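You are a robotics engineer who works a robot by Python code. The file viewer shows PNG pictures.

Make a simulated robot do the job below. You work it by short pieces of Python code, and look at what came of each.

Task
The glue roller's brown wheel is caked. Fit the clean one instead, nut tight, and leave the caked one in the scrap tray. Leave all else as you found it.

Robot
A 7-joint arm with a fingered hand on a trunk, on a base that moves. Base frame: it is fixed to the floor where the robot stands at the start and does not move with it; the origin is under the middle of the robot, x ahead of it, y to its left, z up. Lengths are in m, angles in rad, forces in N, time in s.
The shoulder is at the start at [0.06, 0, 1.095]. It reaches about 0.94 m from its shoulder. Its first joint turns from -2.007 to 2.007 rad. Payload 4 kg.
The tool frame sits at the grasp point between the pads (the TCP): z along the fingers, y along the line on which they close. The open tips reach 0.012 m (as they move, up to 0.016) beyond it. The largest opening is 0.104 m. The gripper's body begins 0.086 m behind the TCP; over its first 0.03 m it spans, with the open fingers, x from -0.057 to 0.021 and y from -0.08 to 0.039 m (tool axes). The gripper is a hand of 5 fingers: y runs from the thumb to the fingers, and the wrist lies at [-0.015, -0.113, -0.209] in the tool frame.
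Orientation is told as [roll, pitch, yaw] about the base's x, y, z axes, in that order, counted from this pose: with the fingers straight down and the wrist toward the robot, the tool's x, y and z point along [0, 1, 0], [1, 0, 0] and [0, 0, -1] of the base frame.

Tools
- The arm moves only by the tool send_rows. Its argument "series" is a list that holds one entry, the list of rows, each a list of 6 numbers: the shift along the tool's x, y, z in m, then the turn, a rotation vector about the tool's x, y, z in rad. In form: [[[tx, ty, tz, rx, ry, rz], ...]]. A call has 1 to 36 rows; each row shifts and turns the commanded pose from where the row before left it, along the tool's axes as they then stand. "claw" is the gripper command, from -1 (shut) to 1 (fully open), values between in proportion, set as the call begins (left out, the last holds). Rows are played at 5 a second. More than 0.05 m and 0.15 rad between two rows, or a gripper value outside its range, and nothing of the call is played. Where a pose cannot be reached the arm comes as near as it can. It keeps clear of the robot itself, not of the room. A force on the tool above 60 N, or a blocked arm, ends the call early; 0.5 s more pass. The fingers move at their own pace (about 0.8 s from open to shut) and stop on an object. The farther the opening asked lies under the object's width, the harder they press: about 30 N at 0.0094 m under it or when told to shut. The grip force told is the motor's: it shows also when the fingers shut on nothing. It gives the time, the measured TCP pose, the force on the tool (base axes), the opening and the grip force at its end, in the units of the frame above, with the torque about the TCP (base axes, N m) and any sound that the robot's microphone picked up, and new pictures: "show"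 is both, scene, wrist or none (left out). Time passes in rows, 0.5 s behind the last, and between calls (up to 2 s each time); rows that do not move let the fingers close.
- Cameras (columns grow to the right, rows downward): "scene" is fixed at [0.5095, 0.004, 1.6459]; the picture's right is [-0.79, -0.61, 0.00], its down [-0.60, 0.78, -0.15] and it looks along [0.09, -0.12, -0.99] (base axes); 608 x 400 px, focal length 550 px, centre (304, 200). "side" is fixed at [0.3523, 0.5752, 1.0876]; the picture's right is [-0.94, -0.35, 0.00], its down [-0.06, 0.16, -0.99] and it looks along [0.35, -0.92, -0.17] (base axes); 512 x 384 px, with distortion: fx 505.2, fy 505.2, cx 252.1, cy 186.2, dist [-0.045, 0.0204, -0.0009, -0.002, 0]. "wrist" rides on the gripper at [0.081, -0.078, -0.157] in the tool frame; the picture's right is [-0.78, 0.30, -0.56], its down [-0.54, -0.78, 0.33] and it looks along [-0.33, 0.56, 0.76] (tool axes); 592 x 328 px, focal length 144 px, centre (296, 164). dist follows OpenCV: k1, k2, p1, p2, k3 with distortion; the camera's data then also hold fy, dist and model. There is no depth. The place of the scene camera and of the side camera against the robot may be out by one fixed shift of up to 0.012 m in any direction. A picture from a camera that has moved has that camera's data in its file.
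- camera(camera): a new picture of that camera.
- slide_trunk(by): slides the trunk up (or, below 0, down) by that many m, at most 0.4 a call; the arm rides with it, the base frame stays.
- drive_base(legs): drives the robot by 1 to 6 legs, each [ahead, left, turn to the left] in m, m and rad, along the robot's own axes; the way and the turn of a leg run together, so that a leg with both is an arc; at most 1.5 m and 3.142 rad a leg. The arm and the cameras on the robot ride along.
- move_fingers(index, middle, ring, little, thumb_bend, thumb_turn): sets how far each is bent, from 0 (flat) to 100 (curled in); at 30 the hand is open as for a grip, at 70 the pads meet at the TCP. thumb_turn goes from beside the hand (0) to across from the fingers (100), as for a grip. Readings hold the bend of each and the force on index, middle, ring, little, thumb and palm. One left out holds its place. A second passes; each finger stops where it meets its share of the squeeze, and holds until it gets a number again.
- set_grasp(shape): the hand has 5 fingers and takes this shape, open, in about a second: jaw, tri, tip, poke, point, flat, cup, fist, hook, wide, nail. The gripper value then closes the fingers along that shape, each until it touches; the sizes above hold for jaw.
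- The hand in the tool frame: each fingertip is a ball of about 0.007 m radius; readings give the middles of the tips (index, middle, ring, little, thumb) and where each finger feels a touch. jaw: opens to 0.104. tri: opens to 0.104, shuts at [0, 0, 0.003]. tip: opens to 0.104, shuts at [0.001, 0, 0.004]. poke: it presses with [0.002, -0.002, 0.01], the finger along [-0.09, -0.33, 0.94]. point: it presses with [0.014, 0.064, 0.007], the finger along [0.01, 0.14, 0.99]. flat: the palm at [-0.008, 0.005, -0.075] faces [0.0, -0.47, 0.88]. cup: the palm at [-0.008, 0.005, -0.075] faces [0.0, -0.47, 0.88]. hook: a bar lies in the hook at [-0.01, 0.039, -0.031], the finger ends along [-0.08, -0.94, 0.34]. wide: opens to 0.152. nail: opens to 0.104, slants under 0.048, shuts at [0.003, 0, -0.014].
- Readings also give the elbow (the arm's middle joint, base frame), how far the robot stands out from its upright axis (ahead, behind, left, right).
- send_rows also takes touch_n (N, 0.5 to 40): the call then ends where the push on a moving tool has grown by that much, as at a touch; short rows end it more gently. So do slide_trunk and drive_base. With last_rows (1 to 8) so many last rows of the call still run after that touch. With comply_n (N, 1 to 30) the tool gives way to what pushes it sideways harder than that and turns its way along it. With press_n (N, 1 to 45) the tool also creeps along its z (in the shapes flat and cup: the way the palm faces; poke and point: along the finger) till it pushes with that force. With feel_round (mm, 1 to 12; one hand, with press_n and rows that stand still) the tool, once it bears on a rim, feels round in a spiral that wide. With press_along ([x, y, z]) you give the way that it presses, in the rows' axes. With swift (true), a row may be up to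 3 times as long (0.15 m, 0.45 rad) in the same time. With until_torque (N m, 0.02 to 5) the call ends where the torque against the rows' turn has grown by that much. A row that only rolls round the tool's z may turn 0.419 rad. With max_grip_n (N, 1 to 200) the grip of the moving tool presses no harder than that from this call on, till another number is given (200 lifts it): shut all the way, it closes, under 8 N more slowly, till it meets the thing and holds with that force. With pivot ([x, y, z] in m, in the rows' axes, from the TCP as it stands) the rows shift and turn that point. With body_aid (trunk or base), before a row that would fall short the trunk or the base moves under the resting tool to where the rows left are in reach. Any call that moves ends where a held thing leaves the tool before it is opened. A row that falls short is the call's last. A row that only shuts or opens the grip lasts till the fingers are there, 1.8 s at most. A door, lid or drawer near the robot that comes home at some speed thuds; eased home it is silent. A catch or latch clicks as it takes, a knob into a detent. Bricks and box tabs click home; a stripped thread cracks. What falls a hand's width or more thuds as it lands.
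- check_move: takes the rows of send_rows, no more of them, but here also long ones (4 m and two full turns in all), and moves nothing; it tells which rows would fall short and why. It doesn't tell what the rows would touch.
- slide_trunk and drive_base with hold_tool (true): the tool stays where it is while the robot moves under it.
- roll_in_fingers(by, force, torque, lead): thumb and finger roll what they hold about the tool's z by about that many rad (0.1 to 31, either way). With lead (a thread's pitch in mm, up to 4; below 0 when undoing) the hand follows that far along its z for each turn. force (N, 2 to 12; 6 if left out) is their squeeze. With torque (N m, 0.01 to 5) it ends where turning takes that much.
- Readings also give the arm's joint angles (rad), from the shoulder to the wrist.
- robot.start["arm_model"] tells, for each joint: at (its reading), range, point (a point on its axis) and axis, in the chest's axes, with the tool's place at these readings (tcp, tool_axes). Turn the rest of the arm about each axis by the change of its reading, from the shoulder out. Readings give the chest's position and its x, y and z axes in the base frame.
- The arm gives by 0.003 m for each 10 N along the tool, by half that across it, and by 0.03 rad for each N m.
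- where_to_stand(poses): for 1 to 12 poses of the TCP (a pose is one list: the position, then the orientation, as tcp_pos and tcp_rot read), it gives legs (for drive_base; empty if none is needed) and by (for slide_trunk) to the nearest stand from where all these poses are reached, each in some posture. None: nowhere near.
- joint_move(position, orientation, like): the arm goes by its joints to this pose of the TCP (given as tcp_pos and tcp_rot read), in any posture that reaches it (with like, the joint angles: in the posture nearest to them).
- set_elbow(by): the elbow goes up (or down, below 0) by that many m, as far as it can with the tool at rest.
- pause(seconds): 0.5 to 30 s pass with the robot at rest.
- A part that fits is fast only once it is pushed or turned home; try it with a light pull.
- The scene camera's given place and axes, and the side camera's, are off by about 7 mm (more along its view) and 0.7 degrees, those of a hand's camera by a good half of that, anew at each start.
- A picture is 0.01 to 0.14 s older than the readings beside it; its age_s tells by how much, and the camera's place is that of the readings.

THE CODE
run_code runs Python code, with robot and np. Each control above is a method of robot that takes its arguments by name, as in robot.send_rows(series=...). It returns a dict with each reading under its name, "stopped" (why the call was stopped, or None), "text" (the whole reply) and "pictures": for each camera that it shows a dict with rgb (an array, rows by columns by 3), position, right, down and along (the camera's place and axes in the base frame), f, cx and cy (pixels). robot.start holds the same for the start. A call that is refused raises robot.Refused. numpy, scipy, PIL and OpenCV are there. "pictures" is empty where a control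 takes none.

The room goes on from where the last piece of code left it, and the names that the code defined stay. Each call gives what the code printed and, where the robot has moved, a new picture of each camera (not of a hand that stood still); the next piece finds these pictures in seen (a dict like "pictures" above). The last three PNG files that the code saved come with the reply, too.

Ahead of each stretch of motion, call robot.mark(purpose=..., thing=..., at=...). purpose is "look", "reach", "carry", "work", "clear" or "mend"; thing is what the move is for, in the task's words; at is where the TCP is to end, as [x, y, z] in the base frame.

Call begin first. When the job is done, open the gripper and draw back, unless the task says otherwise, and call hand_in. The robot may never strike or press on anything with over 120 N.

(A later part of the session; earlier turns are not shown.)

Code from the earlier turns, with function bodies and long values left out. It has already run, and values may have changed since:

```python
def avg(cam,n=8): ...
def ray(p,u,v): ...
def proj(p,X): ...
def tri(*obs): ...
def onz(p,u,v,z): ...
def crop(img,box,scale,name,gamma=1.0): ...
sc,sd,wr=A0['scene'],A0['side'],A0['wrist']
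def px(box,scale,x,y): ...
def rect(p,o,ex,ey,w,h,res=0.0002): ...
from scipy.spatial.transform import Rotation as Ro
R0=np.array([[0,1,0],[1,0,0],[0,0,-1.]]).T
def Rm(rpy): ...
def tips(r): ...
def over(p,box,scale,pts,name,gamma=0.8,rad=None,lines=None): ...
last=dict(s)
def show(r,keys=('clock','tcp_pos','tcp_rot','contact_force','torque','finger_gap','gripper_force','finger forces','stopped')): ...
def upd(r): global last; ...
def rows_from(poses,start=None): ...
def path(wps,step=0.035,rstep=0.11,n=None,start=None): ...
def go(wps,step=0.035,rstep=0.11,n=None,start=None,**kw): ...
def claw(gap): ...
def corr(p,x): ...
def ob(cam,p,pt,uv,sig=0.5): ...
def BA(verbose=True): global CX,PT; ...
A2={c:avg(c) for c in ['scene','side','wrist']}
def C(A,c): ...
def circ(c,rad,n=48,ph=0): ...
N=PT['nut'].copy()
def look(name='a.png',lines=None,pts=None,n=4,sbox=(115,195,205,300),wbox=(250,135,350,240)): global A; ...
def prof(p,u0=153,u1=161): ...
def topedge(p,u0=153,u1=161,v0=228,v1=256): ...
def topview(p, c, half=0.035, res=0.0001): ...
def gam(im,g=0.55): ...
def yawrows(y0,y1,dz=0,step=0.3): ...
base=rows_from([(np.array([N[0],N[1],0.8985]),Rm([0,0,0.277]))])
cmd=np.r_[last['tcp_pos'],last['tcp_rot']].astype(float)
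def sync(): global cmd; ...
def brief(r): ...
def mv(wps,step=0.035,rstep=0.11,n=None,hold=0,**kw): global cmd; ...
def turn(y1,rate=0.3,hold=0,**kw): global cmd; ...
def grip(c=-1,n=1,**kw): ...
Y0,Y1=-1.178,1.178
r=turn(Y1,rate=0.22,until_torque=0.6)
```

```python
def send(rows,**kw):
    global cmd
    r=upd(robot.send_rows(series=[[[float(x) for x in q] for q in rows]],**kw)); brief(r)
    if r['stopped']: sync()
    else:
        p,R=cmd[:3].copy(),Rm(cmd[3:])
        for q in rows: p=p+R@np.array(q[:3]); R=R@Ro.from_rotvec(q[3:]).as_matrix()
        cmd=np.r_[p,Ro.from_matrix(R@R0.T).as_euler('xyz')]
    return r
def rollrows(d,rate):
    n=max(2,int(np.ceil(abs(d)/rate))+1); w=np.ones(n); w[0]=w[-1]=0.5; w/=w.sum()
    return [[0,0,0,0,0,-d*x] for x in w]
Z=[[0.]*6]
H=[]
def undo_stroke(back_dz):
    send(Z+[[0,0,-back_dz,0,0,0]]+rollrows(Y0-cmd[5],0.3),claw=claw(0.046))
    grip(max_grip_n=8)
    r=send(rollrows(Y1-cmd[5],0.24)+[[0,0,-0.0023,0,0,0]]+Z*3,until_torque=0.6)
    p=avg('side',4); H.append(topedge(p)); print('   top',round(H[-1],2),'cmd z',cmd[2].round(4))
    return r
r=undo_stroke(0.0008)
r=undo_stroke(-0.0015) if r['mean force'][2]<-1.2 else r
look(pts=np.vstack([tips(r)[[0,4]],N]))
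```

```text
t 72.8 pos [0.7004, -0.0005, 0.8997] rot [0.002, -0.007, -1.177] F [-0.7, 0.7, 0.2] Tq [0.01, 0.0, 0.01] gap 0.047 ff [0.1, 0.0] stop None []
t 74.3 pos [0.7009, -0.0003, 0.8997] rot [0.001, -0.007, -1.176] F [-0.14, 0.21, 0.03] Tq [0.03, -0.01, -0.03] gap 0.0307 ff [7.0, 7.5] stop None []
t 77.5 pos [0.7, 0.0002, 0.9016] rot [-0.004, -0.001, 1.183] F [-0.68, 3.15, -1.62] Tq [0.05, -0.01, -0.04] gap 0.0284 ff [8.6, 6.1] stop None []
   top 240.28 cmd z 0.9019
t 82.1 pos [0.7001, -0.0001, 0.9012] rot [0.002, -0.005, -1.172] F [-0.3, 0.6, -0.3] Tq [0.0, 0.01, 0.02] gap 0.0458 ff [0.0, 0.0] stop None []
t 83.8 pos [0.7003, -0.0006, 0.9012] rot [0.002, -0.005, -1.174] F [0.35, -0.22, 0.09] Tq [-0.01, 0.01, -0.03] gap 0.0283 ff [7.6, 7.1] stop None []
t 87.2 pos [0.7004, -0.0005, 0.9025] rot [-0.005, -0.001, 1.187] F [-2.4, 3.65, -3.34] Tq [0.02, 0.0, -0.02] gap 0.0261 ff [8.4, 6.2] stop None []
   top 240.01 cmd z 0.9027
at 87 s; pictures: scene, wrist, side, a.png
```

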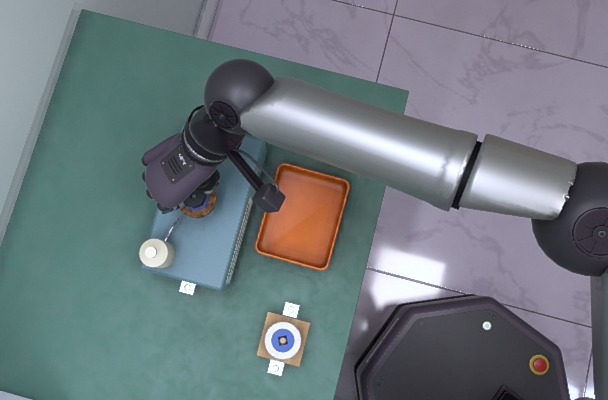

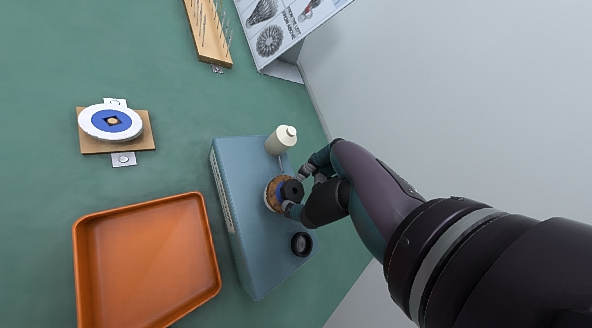

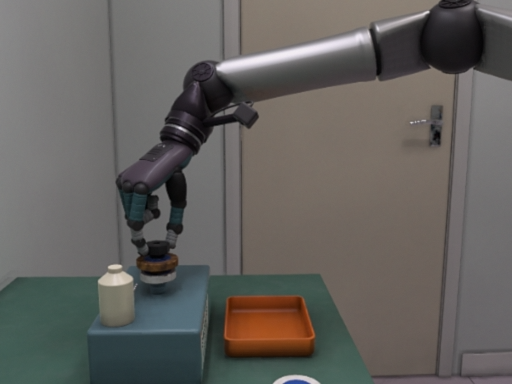

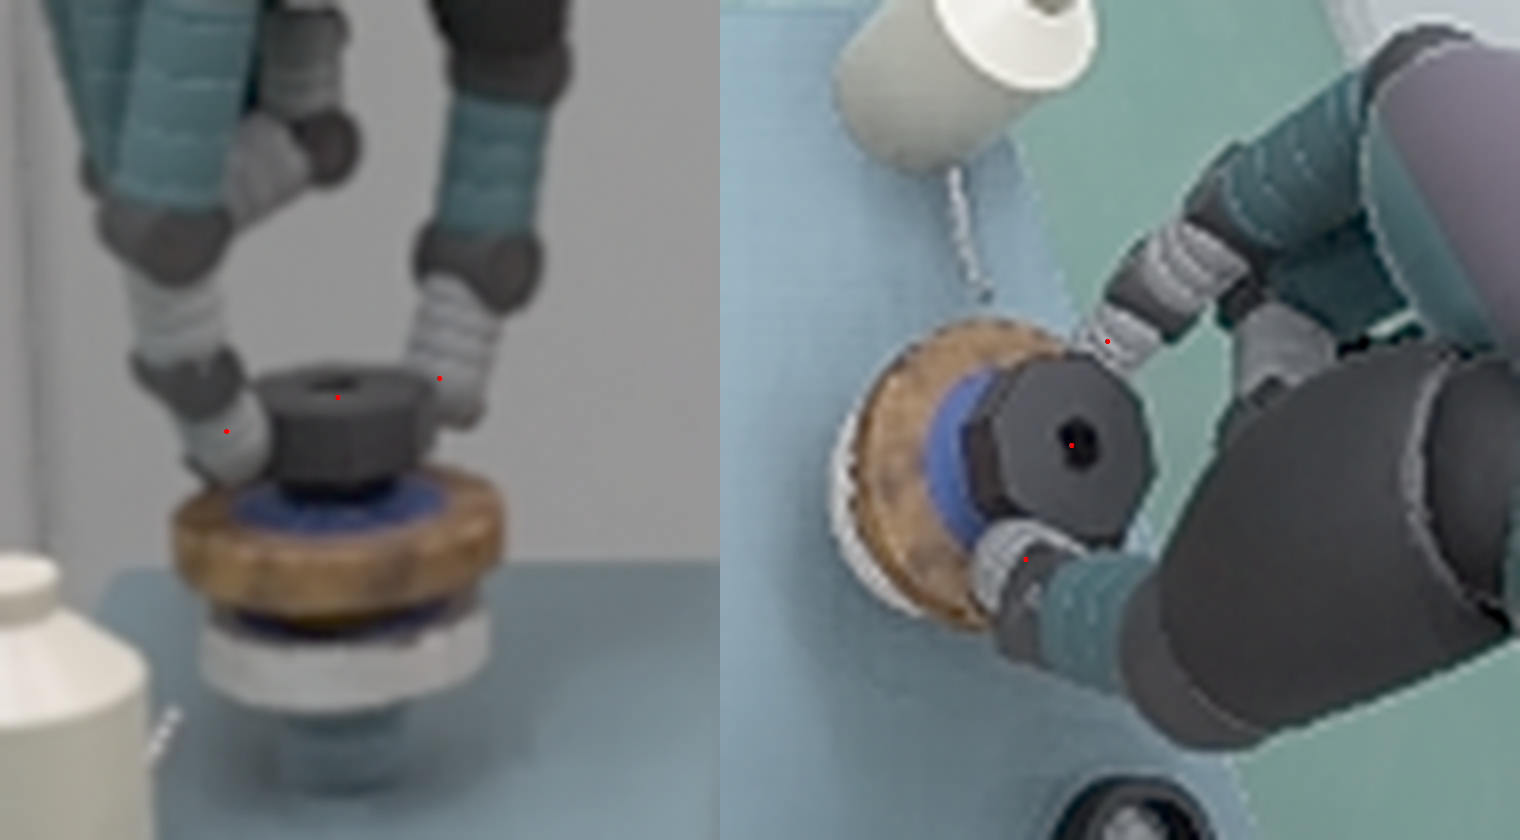

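```python
def nuttop(): return 0.9006+(241.3-H[-1])*0.00141
for i in range(3):
    zt=nuttop()-0.0035
    r=undo_stroke(zt-cmd[2])
    if r['stopped'] or r['mean force'][2]>-1.0: break
look(pts=np.vstack([tips(r)[[0,4]],N]))
```

```text
t 92.0 pos [0.7001, -0.0011, 0.8978] rot [0.001, -0.002, -1.176] F [-0.1, 0.0, 0.3] Tq [-0.04, -0.02, 0.01] gap 0.0455 ff [0.0, 0.1] stop None []
t 93.8 pos [0.7004, -0.0009, 0.8976] rot [-0.001, -0.002, -1.176] F [0.2, -0.81, -0.06] Tq [-0.03, -0.02, -0.02] gap 0.0272 ff [8.3, 6.7] stop None []
t 96.9 pos [0.6992, -0.0002, 0.9] rot [-0.001, -0.005, 1.182] F [0.5, 3.71, -3.51] Tq [0.04, -0.01, -0.01] gap 0.0268 ff [9.3, 5.7] stop None []
   top 239.62 cmd z 0.9012
t 101.6 pos [0.6996, -0.0013, 0.9005] rot [0.001, -0.007, -1.176] F [-0.7, -0.2, 0.1] Tq [-0.01, 0.02, -0.02] gap 0.0445 ff [0.0, 0.0] stop None []
t 102.9 pos [0.7007, -0.0007, 0.8999] rot [-0.001, -0.007, -1.174] F [0.65, -0.65, -0.21] Tq [0.0, 0.04, 0.02] gap 0.0274 ff [9.0, 7.2] stop None []
t 106.0 pos [0.7014, 0.0011, 0.901] rot [-0.005, -0.007, 1.182] F [0.23, 3.26, -2.67] Tq [0.03, -0.03, -0.03] gap 0.0264 ff [9.3, 6.0] stop None []
   top 239.37 cmd z 0.9018
t 111.0 pos [0.7012, -0.001, 0.8988] rot [0.0, -0.006, -1.173] F [0.7, 0.2, 0.3] Tq [0.02, 0.02, -0.01] gap 0.0473 ff [0.1, 0.0] stop None []
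t 112.5 pos [0.701, -0.0008, 0.8988] rot [0.0, -0.006, -1.173] F [-0.15, 0.15, -0.19] Tq [-0.01, 0.03, 0.0] gap 0.0294 ff [6.1, 6.3] stop None []
t 116.0 pos [0.7006, 0.0001, 0.902] rot [-0.005, -0.003, 1.183] F [-0.18, 2.97, -2.51] Tq [0.05, -0.03, -0.03] gap 0.0269 ff [7.9, 5.3] stop None []
   top 238.94 cmd z 0.9021
at 116 s; pictures: scene, wrist, side, a.png
```

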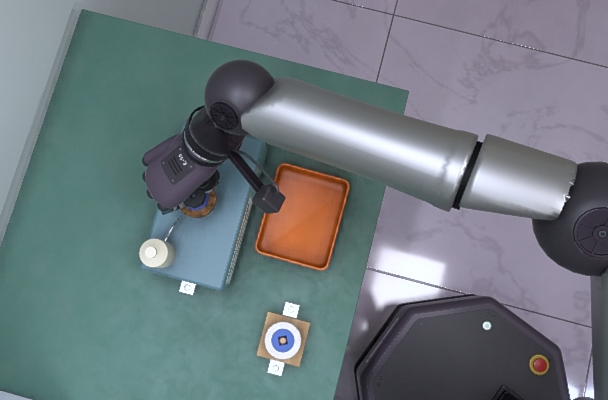

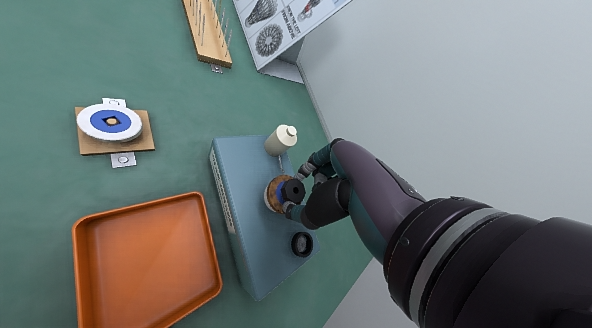

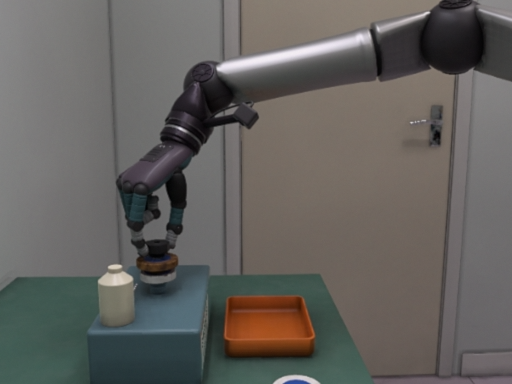

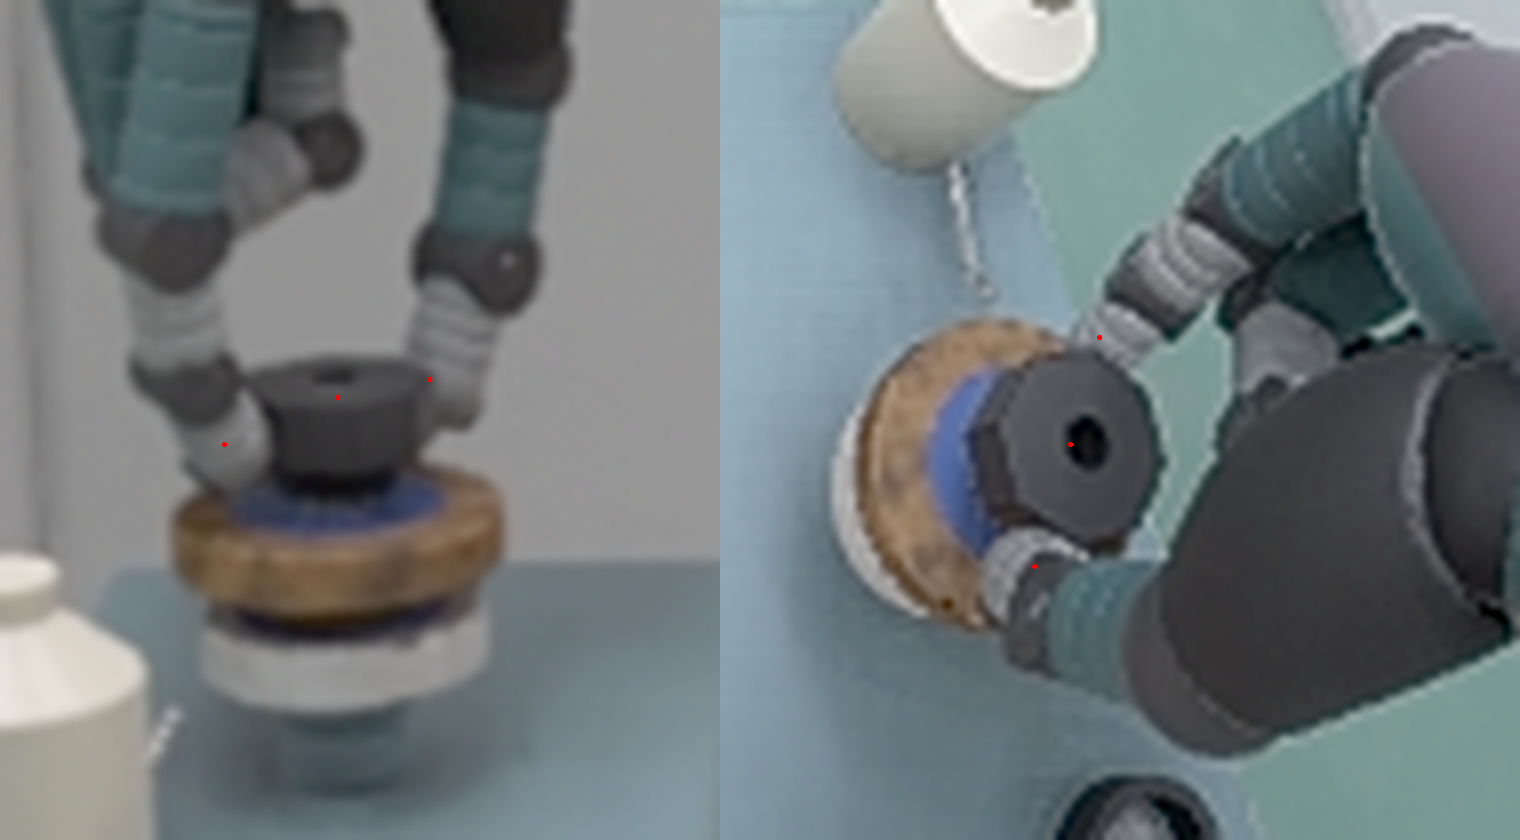

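```python
for i in range(4):
    zt=nuttop()-0.0035
    r=undo_stroke(zt-cmd[2])
    if r['stopped'] or r['mean force'][2]>-1.0: break
look(pts=np.vstack([tips(r)[[0,4]],N]))
```

```text
t 120.6 pos [0.7004, -0.0023, 0.901] rot [0.002, 0.0, -1.173] F [0.0, -0.7, 0.2] Tq [0.0, 0.02, 0.02] gap 0.044 ff [0.0, 0.1] stop None []
t 122.3 pos [0.6996, -0.0017, 0.8997] rot [-0.002, -0.003, -1.174] F [0.29, -0.66, 0.11] Tq [0.0, 0.01, -0.03] gap 0.0252 ff [8.1, 7.2] stop None []
t 125.4 pos [0.7003, -0.0006, 0.9024] rot [-0.005, -0.003, 1.184] F [1.14, 4.12, -2.92] Tq [0.06, -0.05, -0.04] gap 0.0254 ff [9.5, 5.4] stop None []
   top 238.65 cmd z 0.9027
t 129.8 pos [0.7008, -0.0021, 0.9017] rot [0.001, -0.005, -1.176] F [0.0, -0.6, 0.8] Tq [-0.01, 0.01, -0.04] gap 0.0478 ff [0.0, 0.1] stop None []
t 131.7 pos [0.7007, -0.0019, 0.9013] rot [-0.001, -0.005, -1.174] F [-0.2, 0.23, 0.11] Tq [0.02, -0.02, -0.04] gap 0.029 ff [7.2, 7.7] stop None []
t 134.8 pos [0.7011, -0.001, 0.9025] rot [-0.01, -0.003, 1.188] F [-1.05, 2.65, -3.08] Tq [0.02, -0.01, -0.02] gap 0.0301 ff [7.7, 5.4] stop None []
   top 238.4 cmd z 0.9031
t 139.0 pos [0.7006, -0.0013, 0.9014] rot [0.001, 0.002, -1.175] F [0.1, -0.5, -0.1] Tq [-0.02, 0.04, -0.01] gap 0.0457 ff [0.1, 0.1] stop None []
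t 140.7 pos [0.6998, -0.0016, 0.9019] rot [-0.001, 0.002, -1.175] F [-0.39, 0.36, 0.07] Tq [0.01, -0.01, -0.03] gap 0.028 ff [7.3, 8.3] stop None []
t 144.0 pos [0.7013, -0.0004, 0.903] rot [-0.008, 0.003, 1.187] F [-1.58, 3.2, -3.94] Tq [0.01, 0.01, -0.02] gap 0.0264 ff [8.2, 6.6] stop None []
   top 237.86 cmd z 0.9035
t 148.1 pos [0.7002, -0.0019, 0.9023] rot [0.005, -0.002, -1.17] F [0.8, -0.5, -0.6] Tq [0.0, -0.01, 0.0] gap 0.0463 ff [0.0, 0.0] stop None []
t 149.8 pos [0.7006, -0.0009, 0.9015] rot [0.0, -0.003, -1.169] F [0.24, 0.13, -0.02] Tq [0.03, 0.02, 0.09] gap 0.0292 ff [8.2, 8.2] stop None []
t 153.0 pos [0.7004, -0.0016, 0.9055] rot [-0.009, -0.001, 1.184] F [-0.54, 2.62, -0.95] Tq [0.03, 0.01, 0.03] gap 0.0301 ff [9.2, 7.0] stop None []
   top 236.38 cmd z 0.9043
at 153 s; pictures: scene, wrist, side, a.png
```

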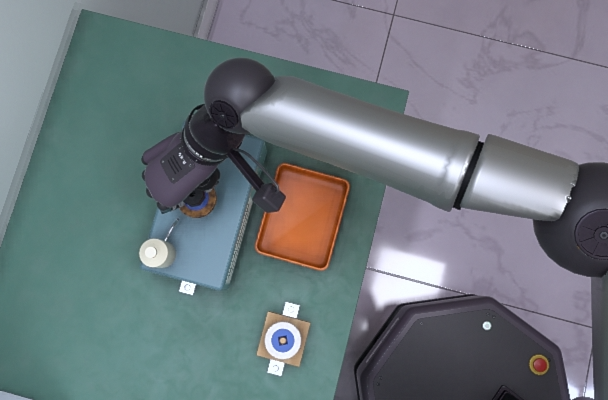

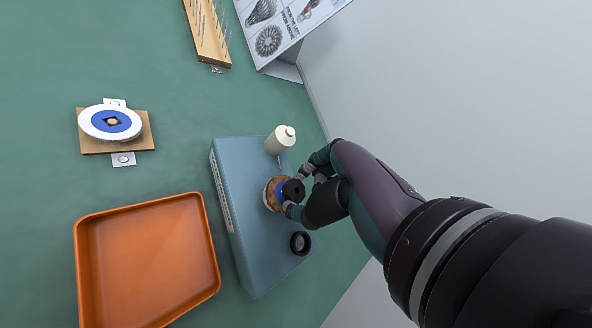

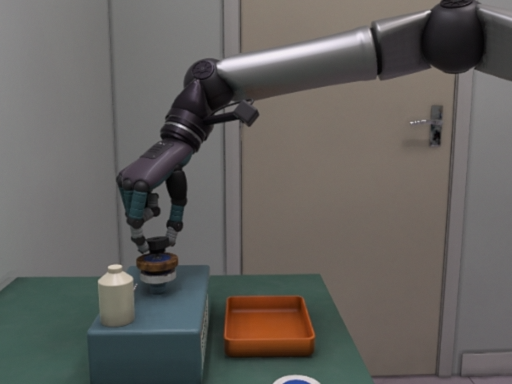

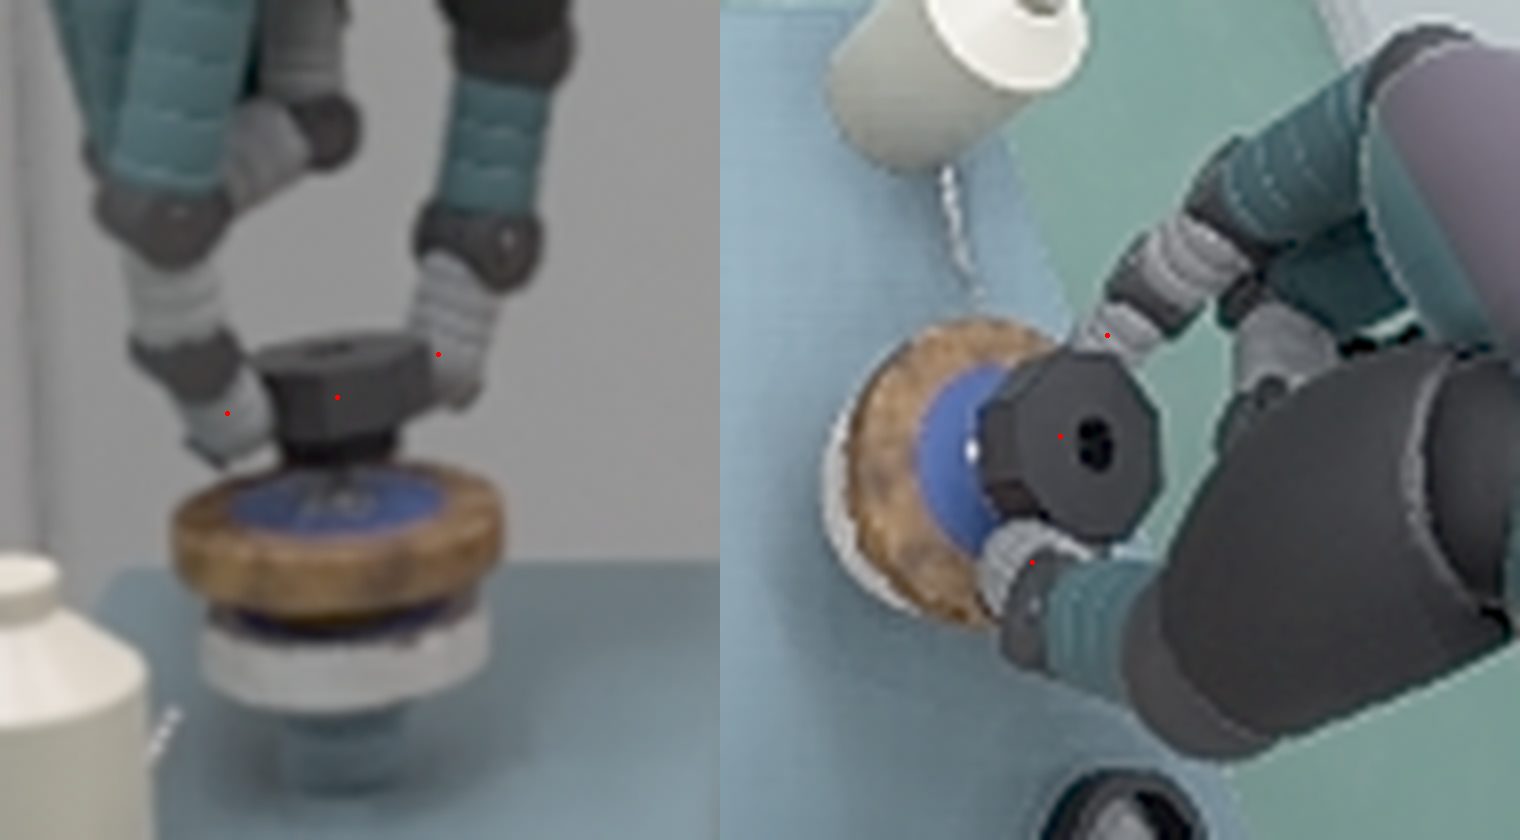

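```python
PARK=[0.640,0.040]
robot.mark(purpose='carry',thing='nut',at=[PARK[0],PARK[1],0.848])
c=cmd.copy()
r=mv([[c[0],c[1]+0.0012,c[2]+0.003,*c[3:]],[c[0],c[1]+0.0012,c[2]+0.024,*c[3:]]],step=0.005,hold=2)
look(pts=np.vstack([tips(r)[[0,4]],N]),n=8); A6=A; r6=r
print(r['fingertips'],r.get('touch'))
```

```text
t 156.0 pos [0.7001, 0.0007, 0.9284] rot [-0.001, 0.003, 1.18] F [-0.12, 0.2, -0.14] Tq [0.0, -0.01, 0.01] gap 0.0286 ff [7.4, 7.3] stop None []
[[0.0006, 0.0197, 0.0036], [-0.0093, -0.0018, -0.0576], [-0.0249, -0.0038, -0.0665], [-0.0367, -0.0064, -0.0698], [-0.0002, -0.0227, 0.0031]] [[0.0019, 0.0157, 0.0037], None, None, None, [-0.0008, -0.0161, 0.0036]]
at 156 s; pictures: scene, wrist, side, a.png
```

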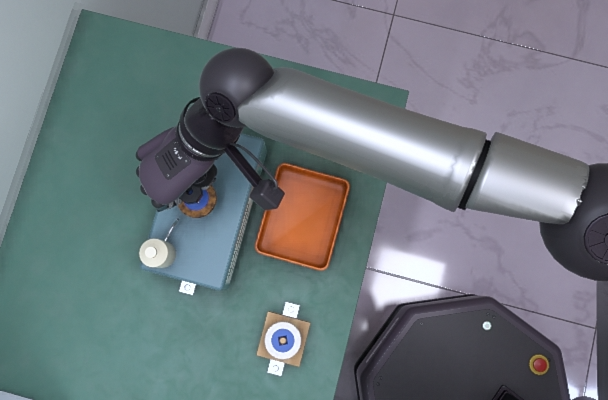

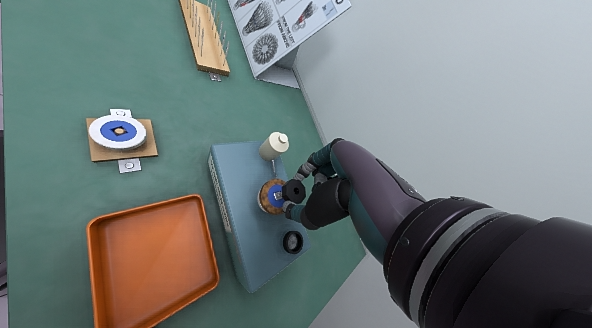

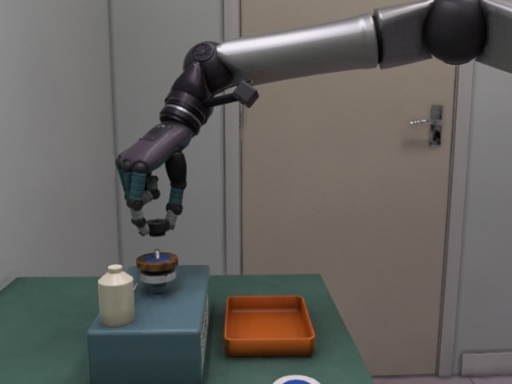

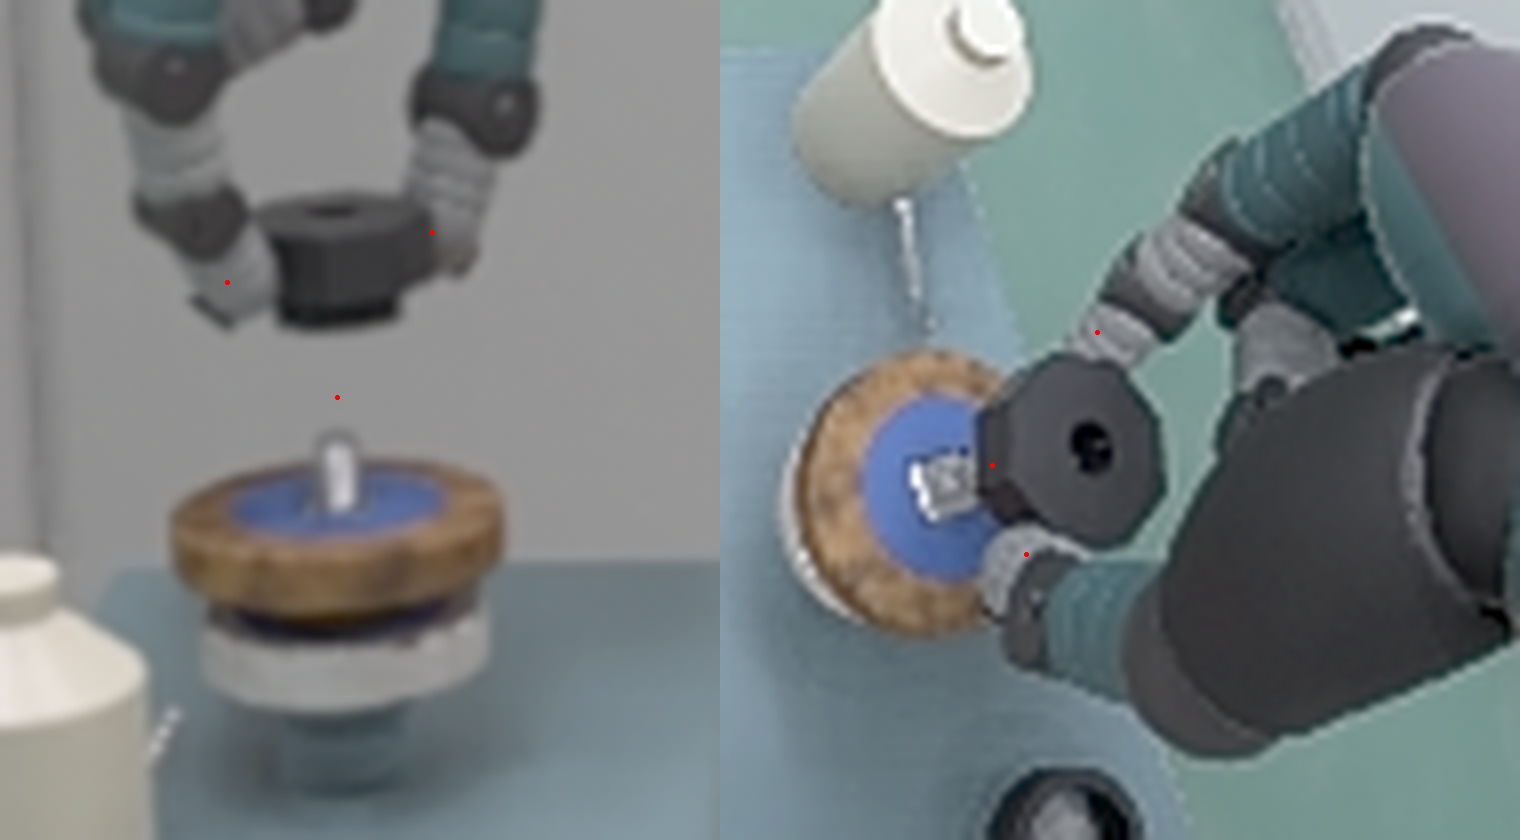

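```python
PARK=[0.634,0.058]
robot.mark(purpose='carry',thing='nut',at=[PARK[0],PARK[1],0.8455])
r=mv([[0.645,0.048,0.925,0,0,-0.75],[PARK[0],PARK[1],0.895,0,0,Y0],[PARK[0],PARK[1],0.853,0,0,Y0]],step=0.025,rstep=0.135)
look(pts=np.vstack([tips(r)[[0,4]],N,[*PARK,0.832]]),sbox=(115,225,215,330),wbox=(230,120,330,225))
```

```text
Traceback (most recent call last):
  File "code21", line 4, in <module>
    r=mv([[0.645,0.048,0.925,0,0,-0.75],[PARK[0],PARK[1],0.895,0,0,Y0],[PARK[0],PARK[1],0.853,0,0,Y0]],step=0.025,rstep=0.135)
  File "code15", line 10, in mv
    r=upd(robot.send_rows(series=[rows],**kw)); brief(r)
          ~~~~~~~~~~~~~~~^^^^^^^^^^^^^^^^^^^^
Refused: row 20 steps farther than a row can; nothing moved
at 156 s; pictures: scene, wrist, side
```

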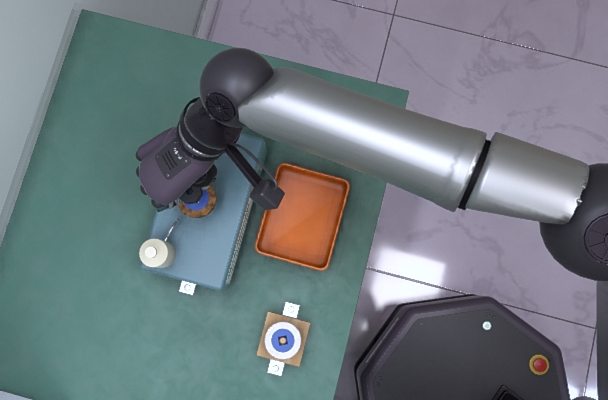

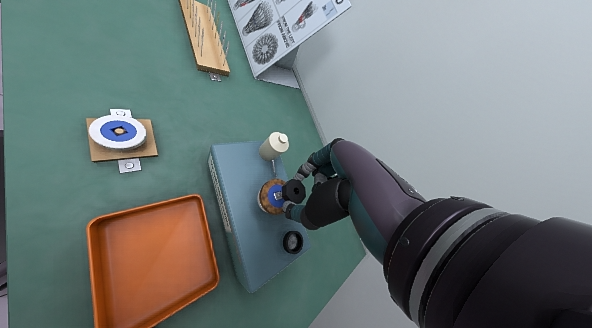

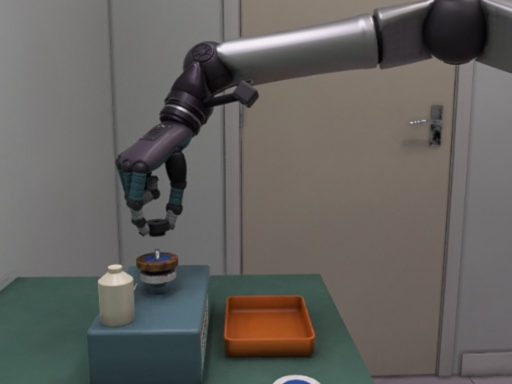

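```python
_path=path
def path(wps,step=0.035,rstep=0.11,n=None,start=None):
    rows=_path(wps,step,rstep,n,start)
    while max(np.linalg.norm(q[3:]) for q in rows)>0.148 or max(np.linalg.norm(q[:3]) for q in rows)>0.048:
        rows=_path(wps,step,rstep,len(rows)+1,start)
    return rows
r=mv([[0.645,0.048,0.925,0,0,-0.75],[PARK[0],PARK[1],0.895,0,0,Y0],[PARK[0],PARK[1],0.853,0,0,Y0]],step=0.025,rstep=0.135)
look(pts=np.vstack([tips(r)[[0,4]],N,[*PARK,0.832]]),sbox=(115,225,215,330),wbox=(230,120,330,225))
```

```text
t 162.9 pos [0.6353, 0.0594, 0.8534] rot [0.001, -0.002, -1.172] F [-0.2, 0.3, -0.5] Tq [0.0, 0.0, 0.03] gap 0.0283 ff [7.8, 8.0] stop None []
at 163 s; pictures: scene, wrist, side, a.png
```

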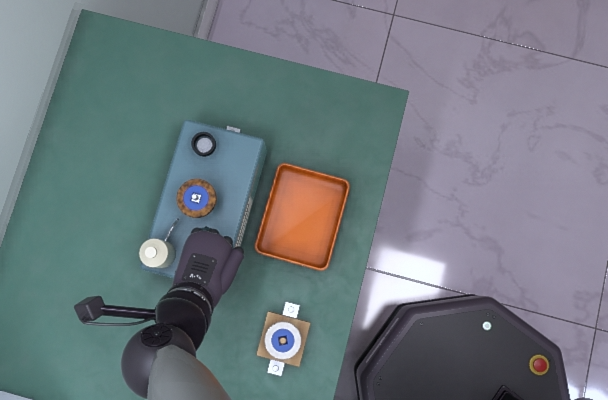

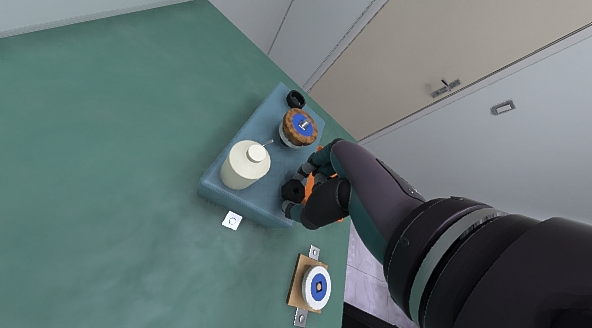

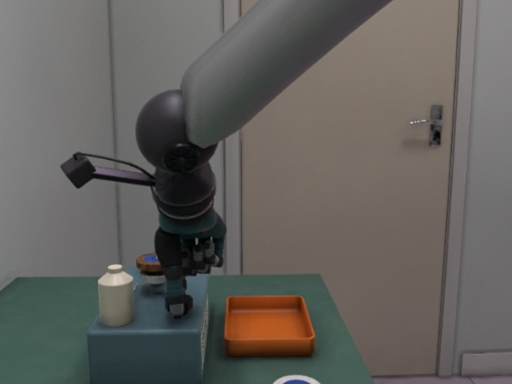

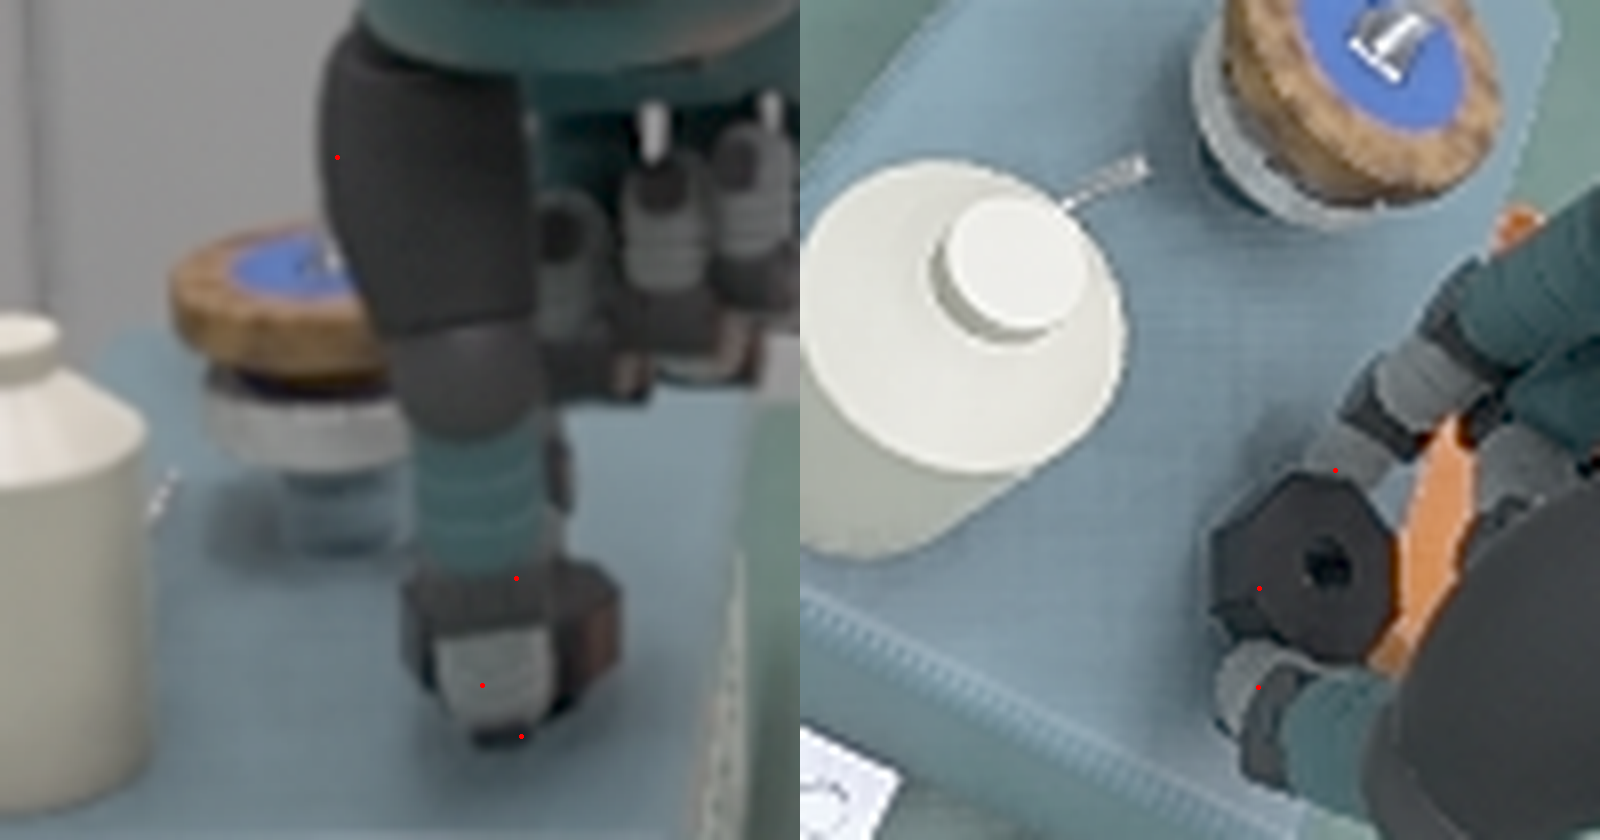

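```python
A7={c:avg(c,8) for c in ['scene','wrist']}; r7=last
r=send([[0,0,0.0015,0,0,0]]*9,touch_n=2.0)
print(r['text'][:300])
crop(A7['scene']['rgb'],(172,174,222,224),16,'a.png',1.0)
crop(A7['wrist']['rgb'],(272,100,326,154),16,'b.png',1.0)
```

```text
t 164.5 pos [0.6364, 0.0578, 0.8483] rot [0.001, -0.002, -1.172] F [-1.0, -0.6, 0.1] Tq [0.03, 0.02, -0.02] gap 0.0289 ff [8.2, 7.8] stop stopped in row 6: the force on the tool changed by as much as was asked; the commanded pose now lies on the row's line, as far along as the tool got []
clock: 164.5
tcp_pos: [0.6364, 0.0578, 0.8483]
tcp_rot: [0.001, -0.002, -1.172]
contact_force: [-1.0, -0.6, 0.1]
torque: [0.03, 0.02, -0.02]
finger_gap: 0.0289
gripper_force: 8.1
shape: tip
bend: [60.0, 100.0, 100.0, 100.0, 58.0, 100.0]
finger forces: [8.2, 0.1, 0.0, 0.1, 7.8, 0.1]
fingertips: [[0.0
at 165 s; pictures: scene, wrist, side, a.png, b.png
```

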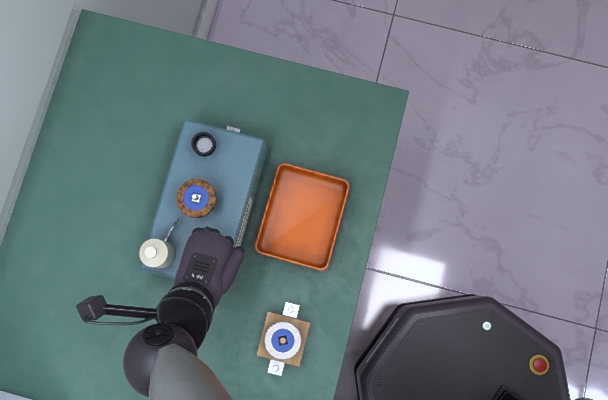

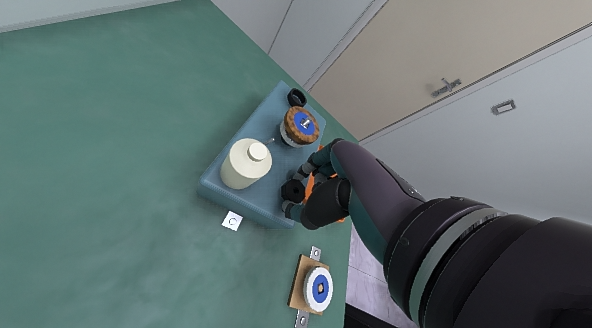

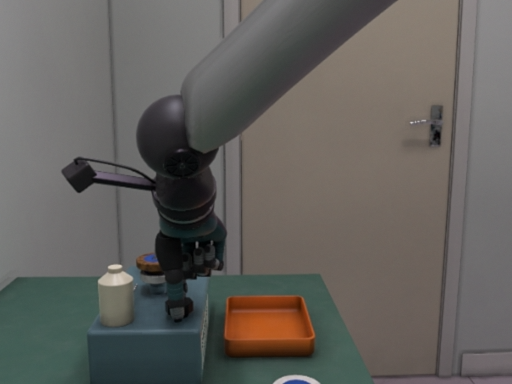

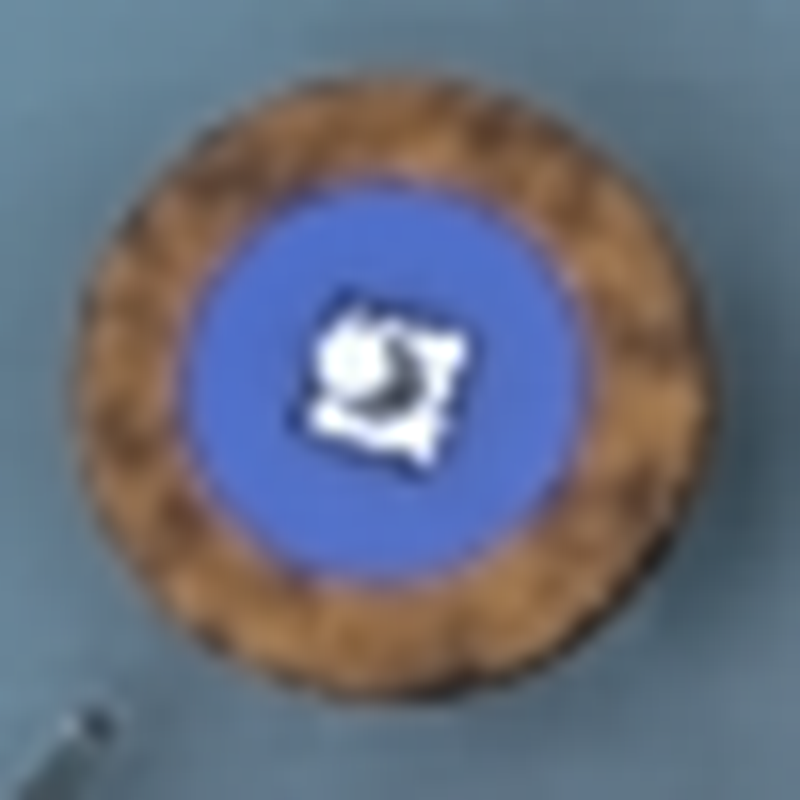

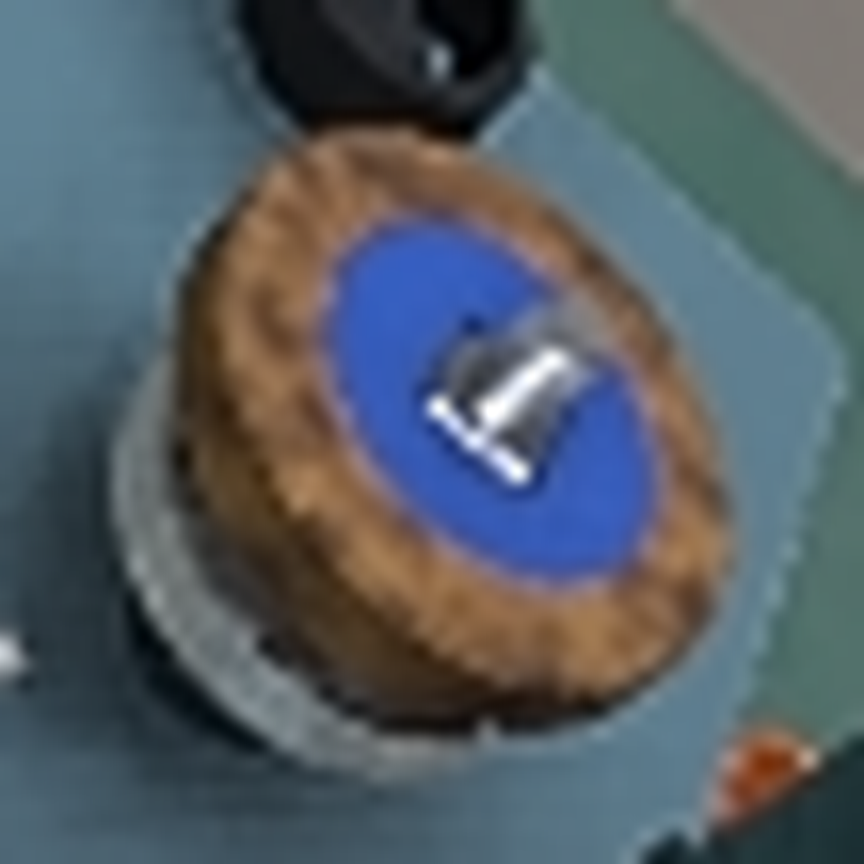

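```python
r=send([[0,0,0.0008,0,0,0]]*2+Z*3)
```

```text
t 165.6 pos [0.6359, 0.0576, 0.8481] rot [0.001, -0.002, -1.172] F [0.9, 0.28, 1.84] Tq [-0.01, -0.02, -0.03] gap 0.0289 ff [8.1, 8.2] stop None []
at 166 s; pictures: scene, wrist, side
```

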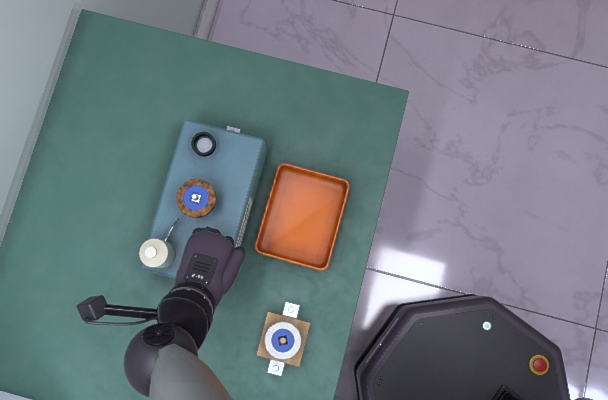

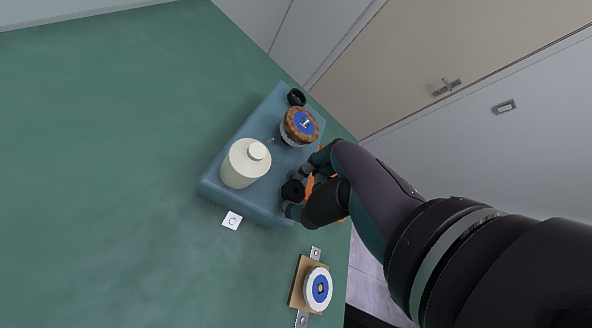

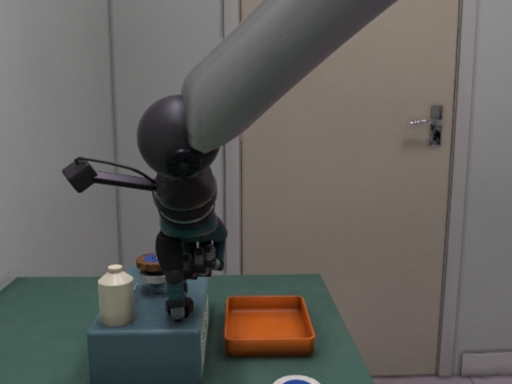

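```python
park_cmd=cmd.copy(); park_meas=np.array(last['tcp_pos'])
print('spout',tri((corr(sc,CX['scene']),*px((165,120),10,130,995)),(C(A2,'wrist'),*px((160,135),8,750,368)),(C(A2,'side'),*px((125,232),16,186,835))))
robot.mark(purpose='clear',thing='nut',at=[PARK[0],PARK[1],0.90])
r=send(Z*2+[[0,0,-0.004,0,0,0],[0,0,-0.012,0,0,0],[0,0,-0.018,0,0,0]],claw=claw(0.042))
robot.mark(purpose='reach',thing='caked wheel',at=[N[0],N[1],0.8805])
r=mv([[0.642,0.052,0.912,0,0,-1.05],[0.69,0.008,0.918,0,0,-0.42],[N[0],N[1],0.90,0,0,-0.354],[N[0],N[1],0.8805,0,0,-0.354]],step=0.025,rstep=0.13,claw=claw(0.076))
look(pts=np.vstack([tips(r)[[0,4]],N]),sbox=(105,215,215,330),wbox=(240,130,340,245),lines=[circ([N[0],N[1],0.882],0.028)])
```

```text
spout (array([0.70712738, 0.03954298, 0.85784866]), [0.0004, 0.0004, 0.0])
t 167.9 pos [0.6355, 0.0567, 0.8819] rot [0.001, -0.002, -1.172] F [-0.3, 0.3, -0.4] Tq [-0.02, 0.0, -0.01] gap 0.0431 ff [0.0, 0.0] stop None []
t 170.8 pos [0.6984, -0.001, 0.8836] rot [-0.004, 0.002, -0.352] F [0.4, 0.2, -0.4] Tq [-0.01, 0.02, -0.02] gap 0.0742 ff [0.0, 0.1] stop None []
at 171 s; pictures: scene, wrist, side, a.png
```

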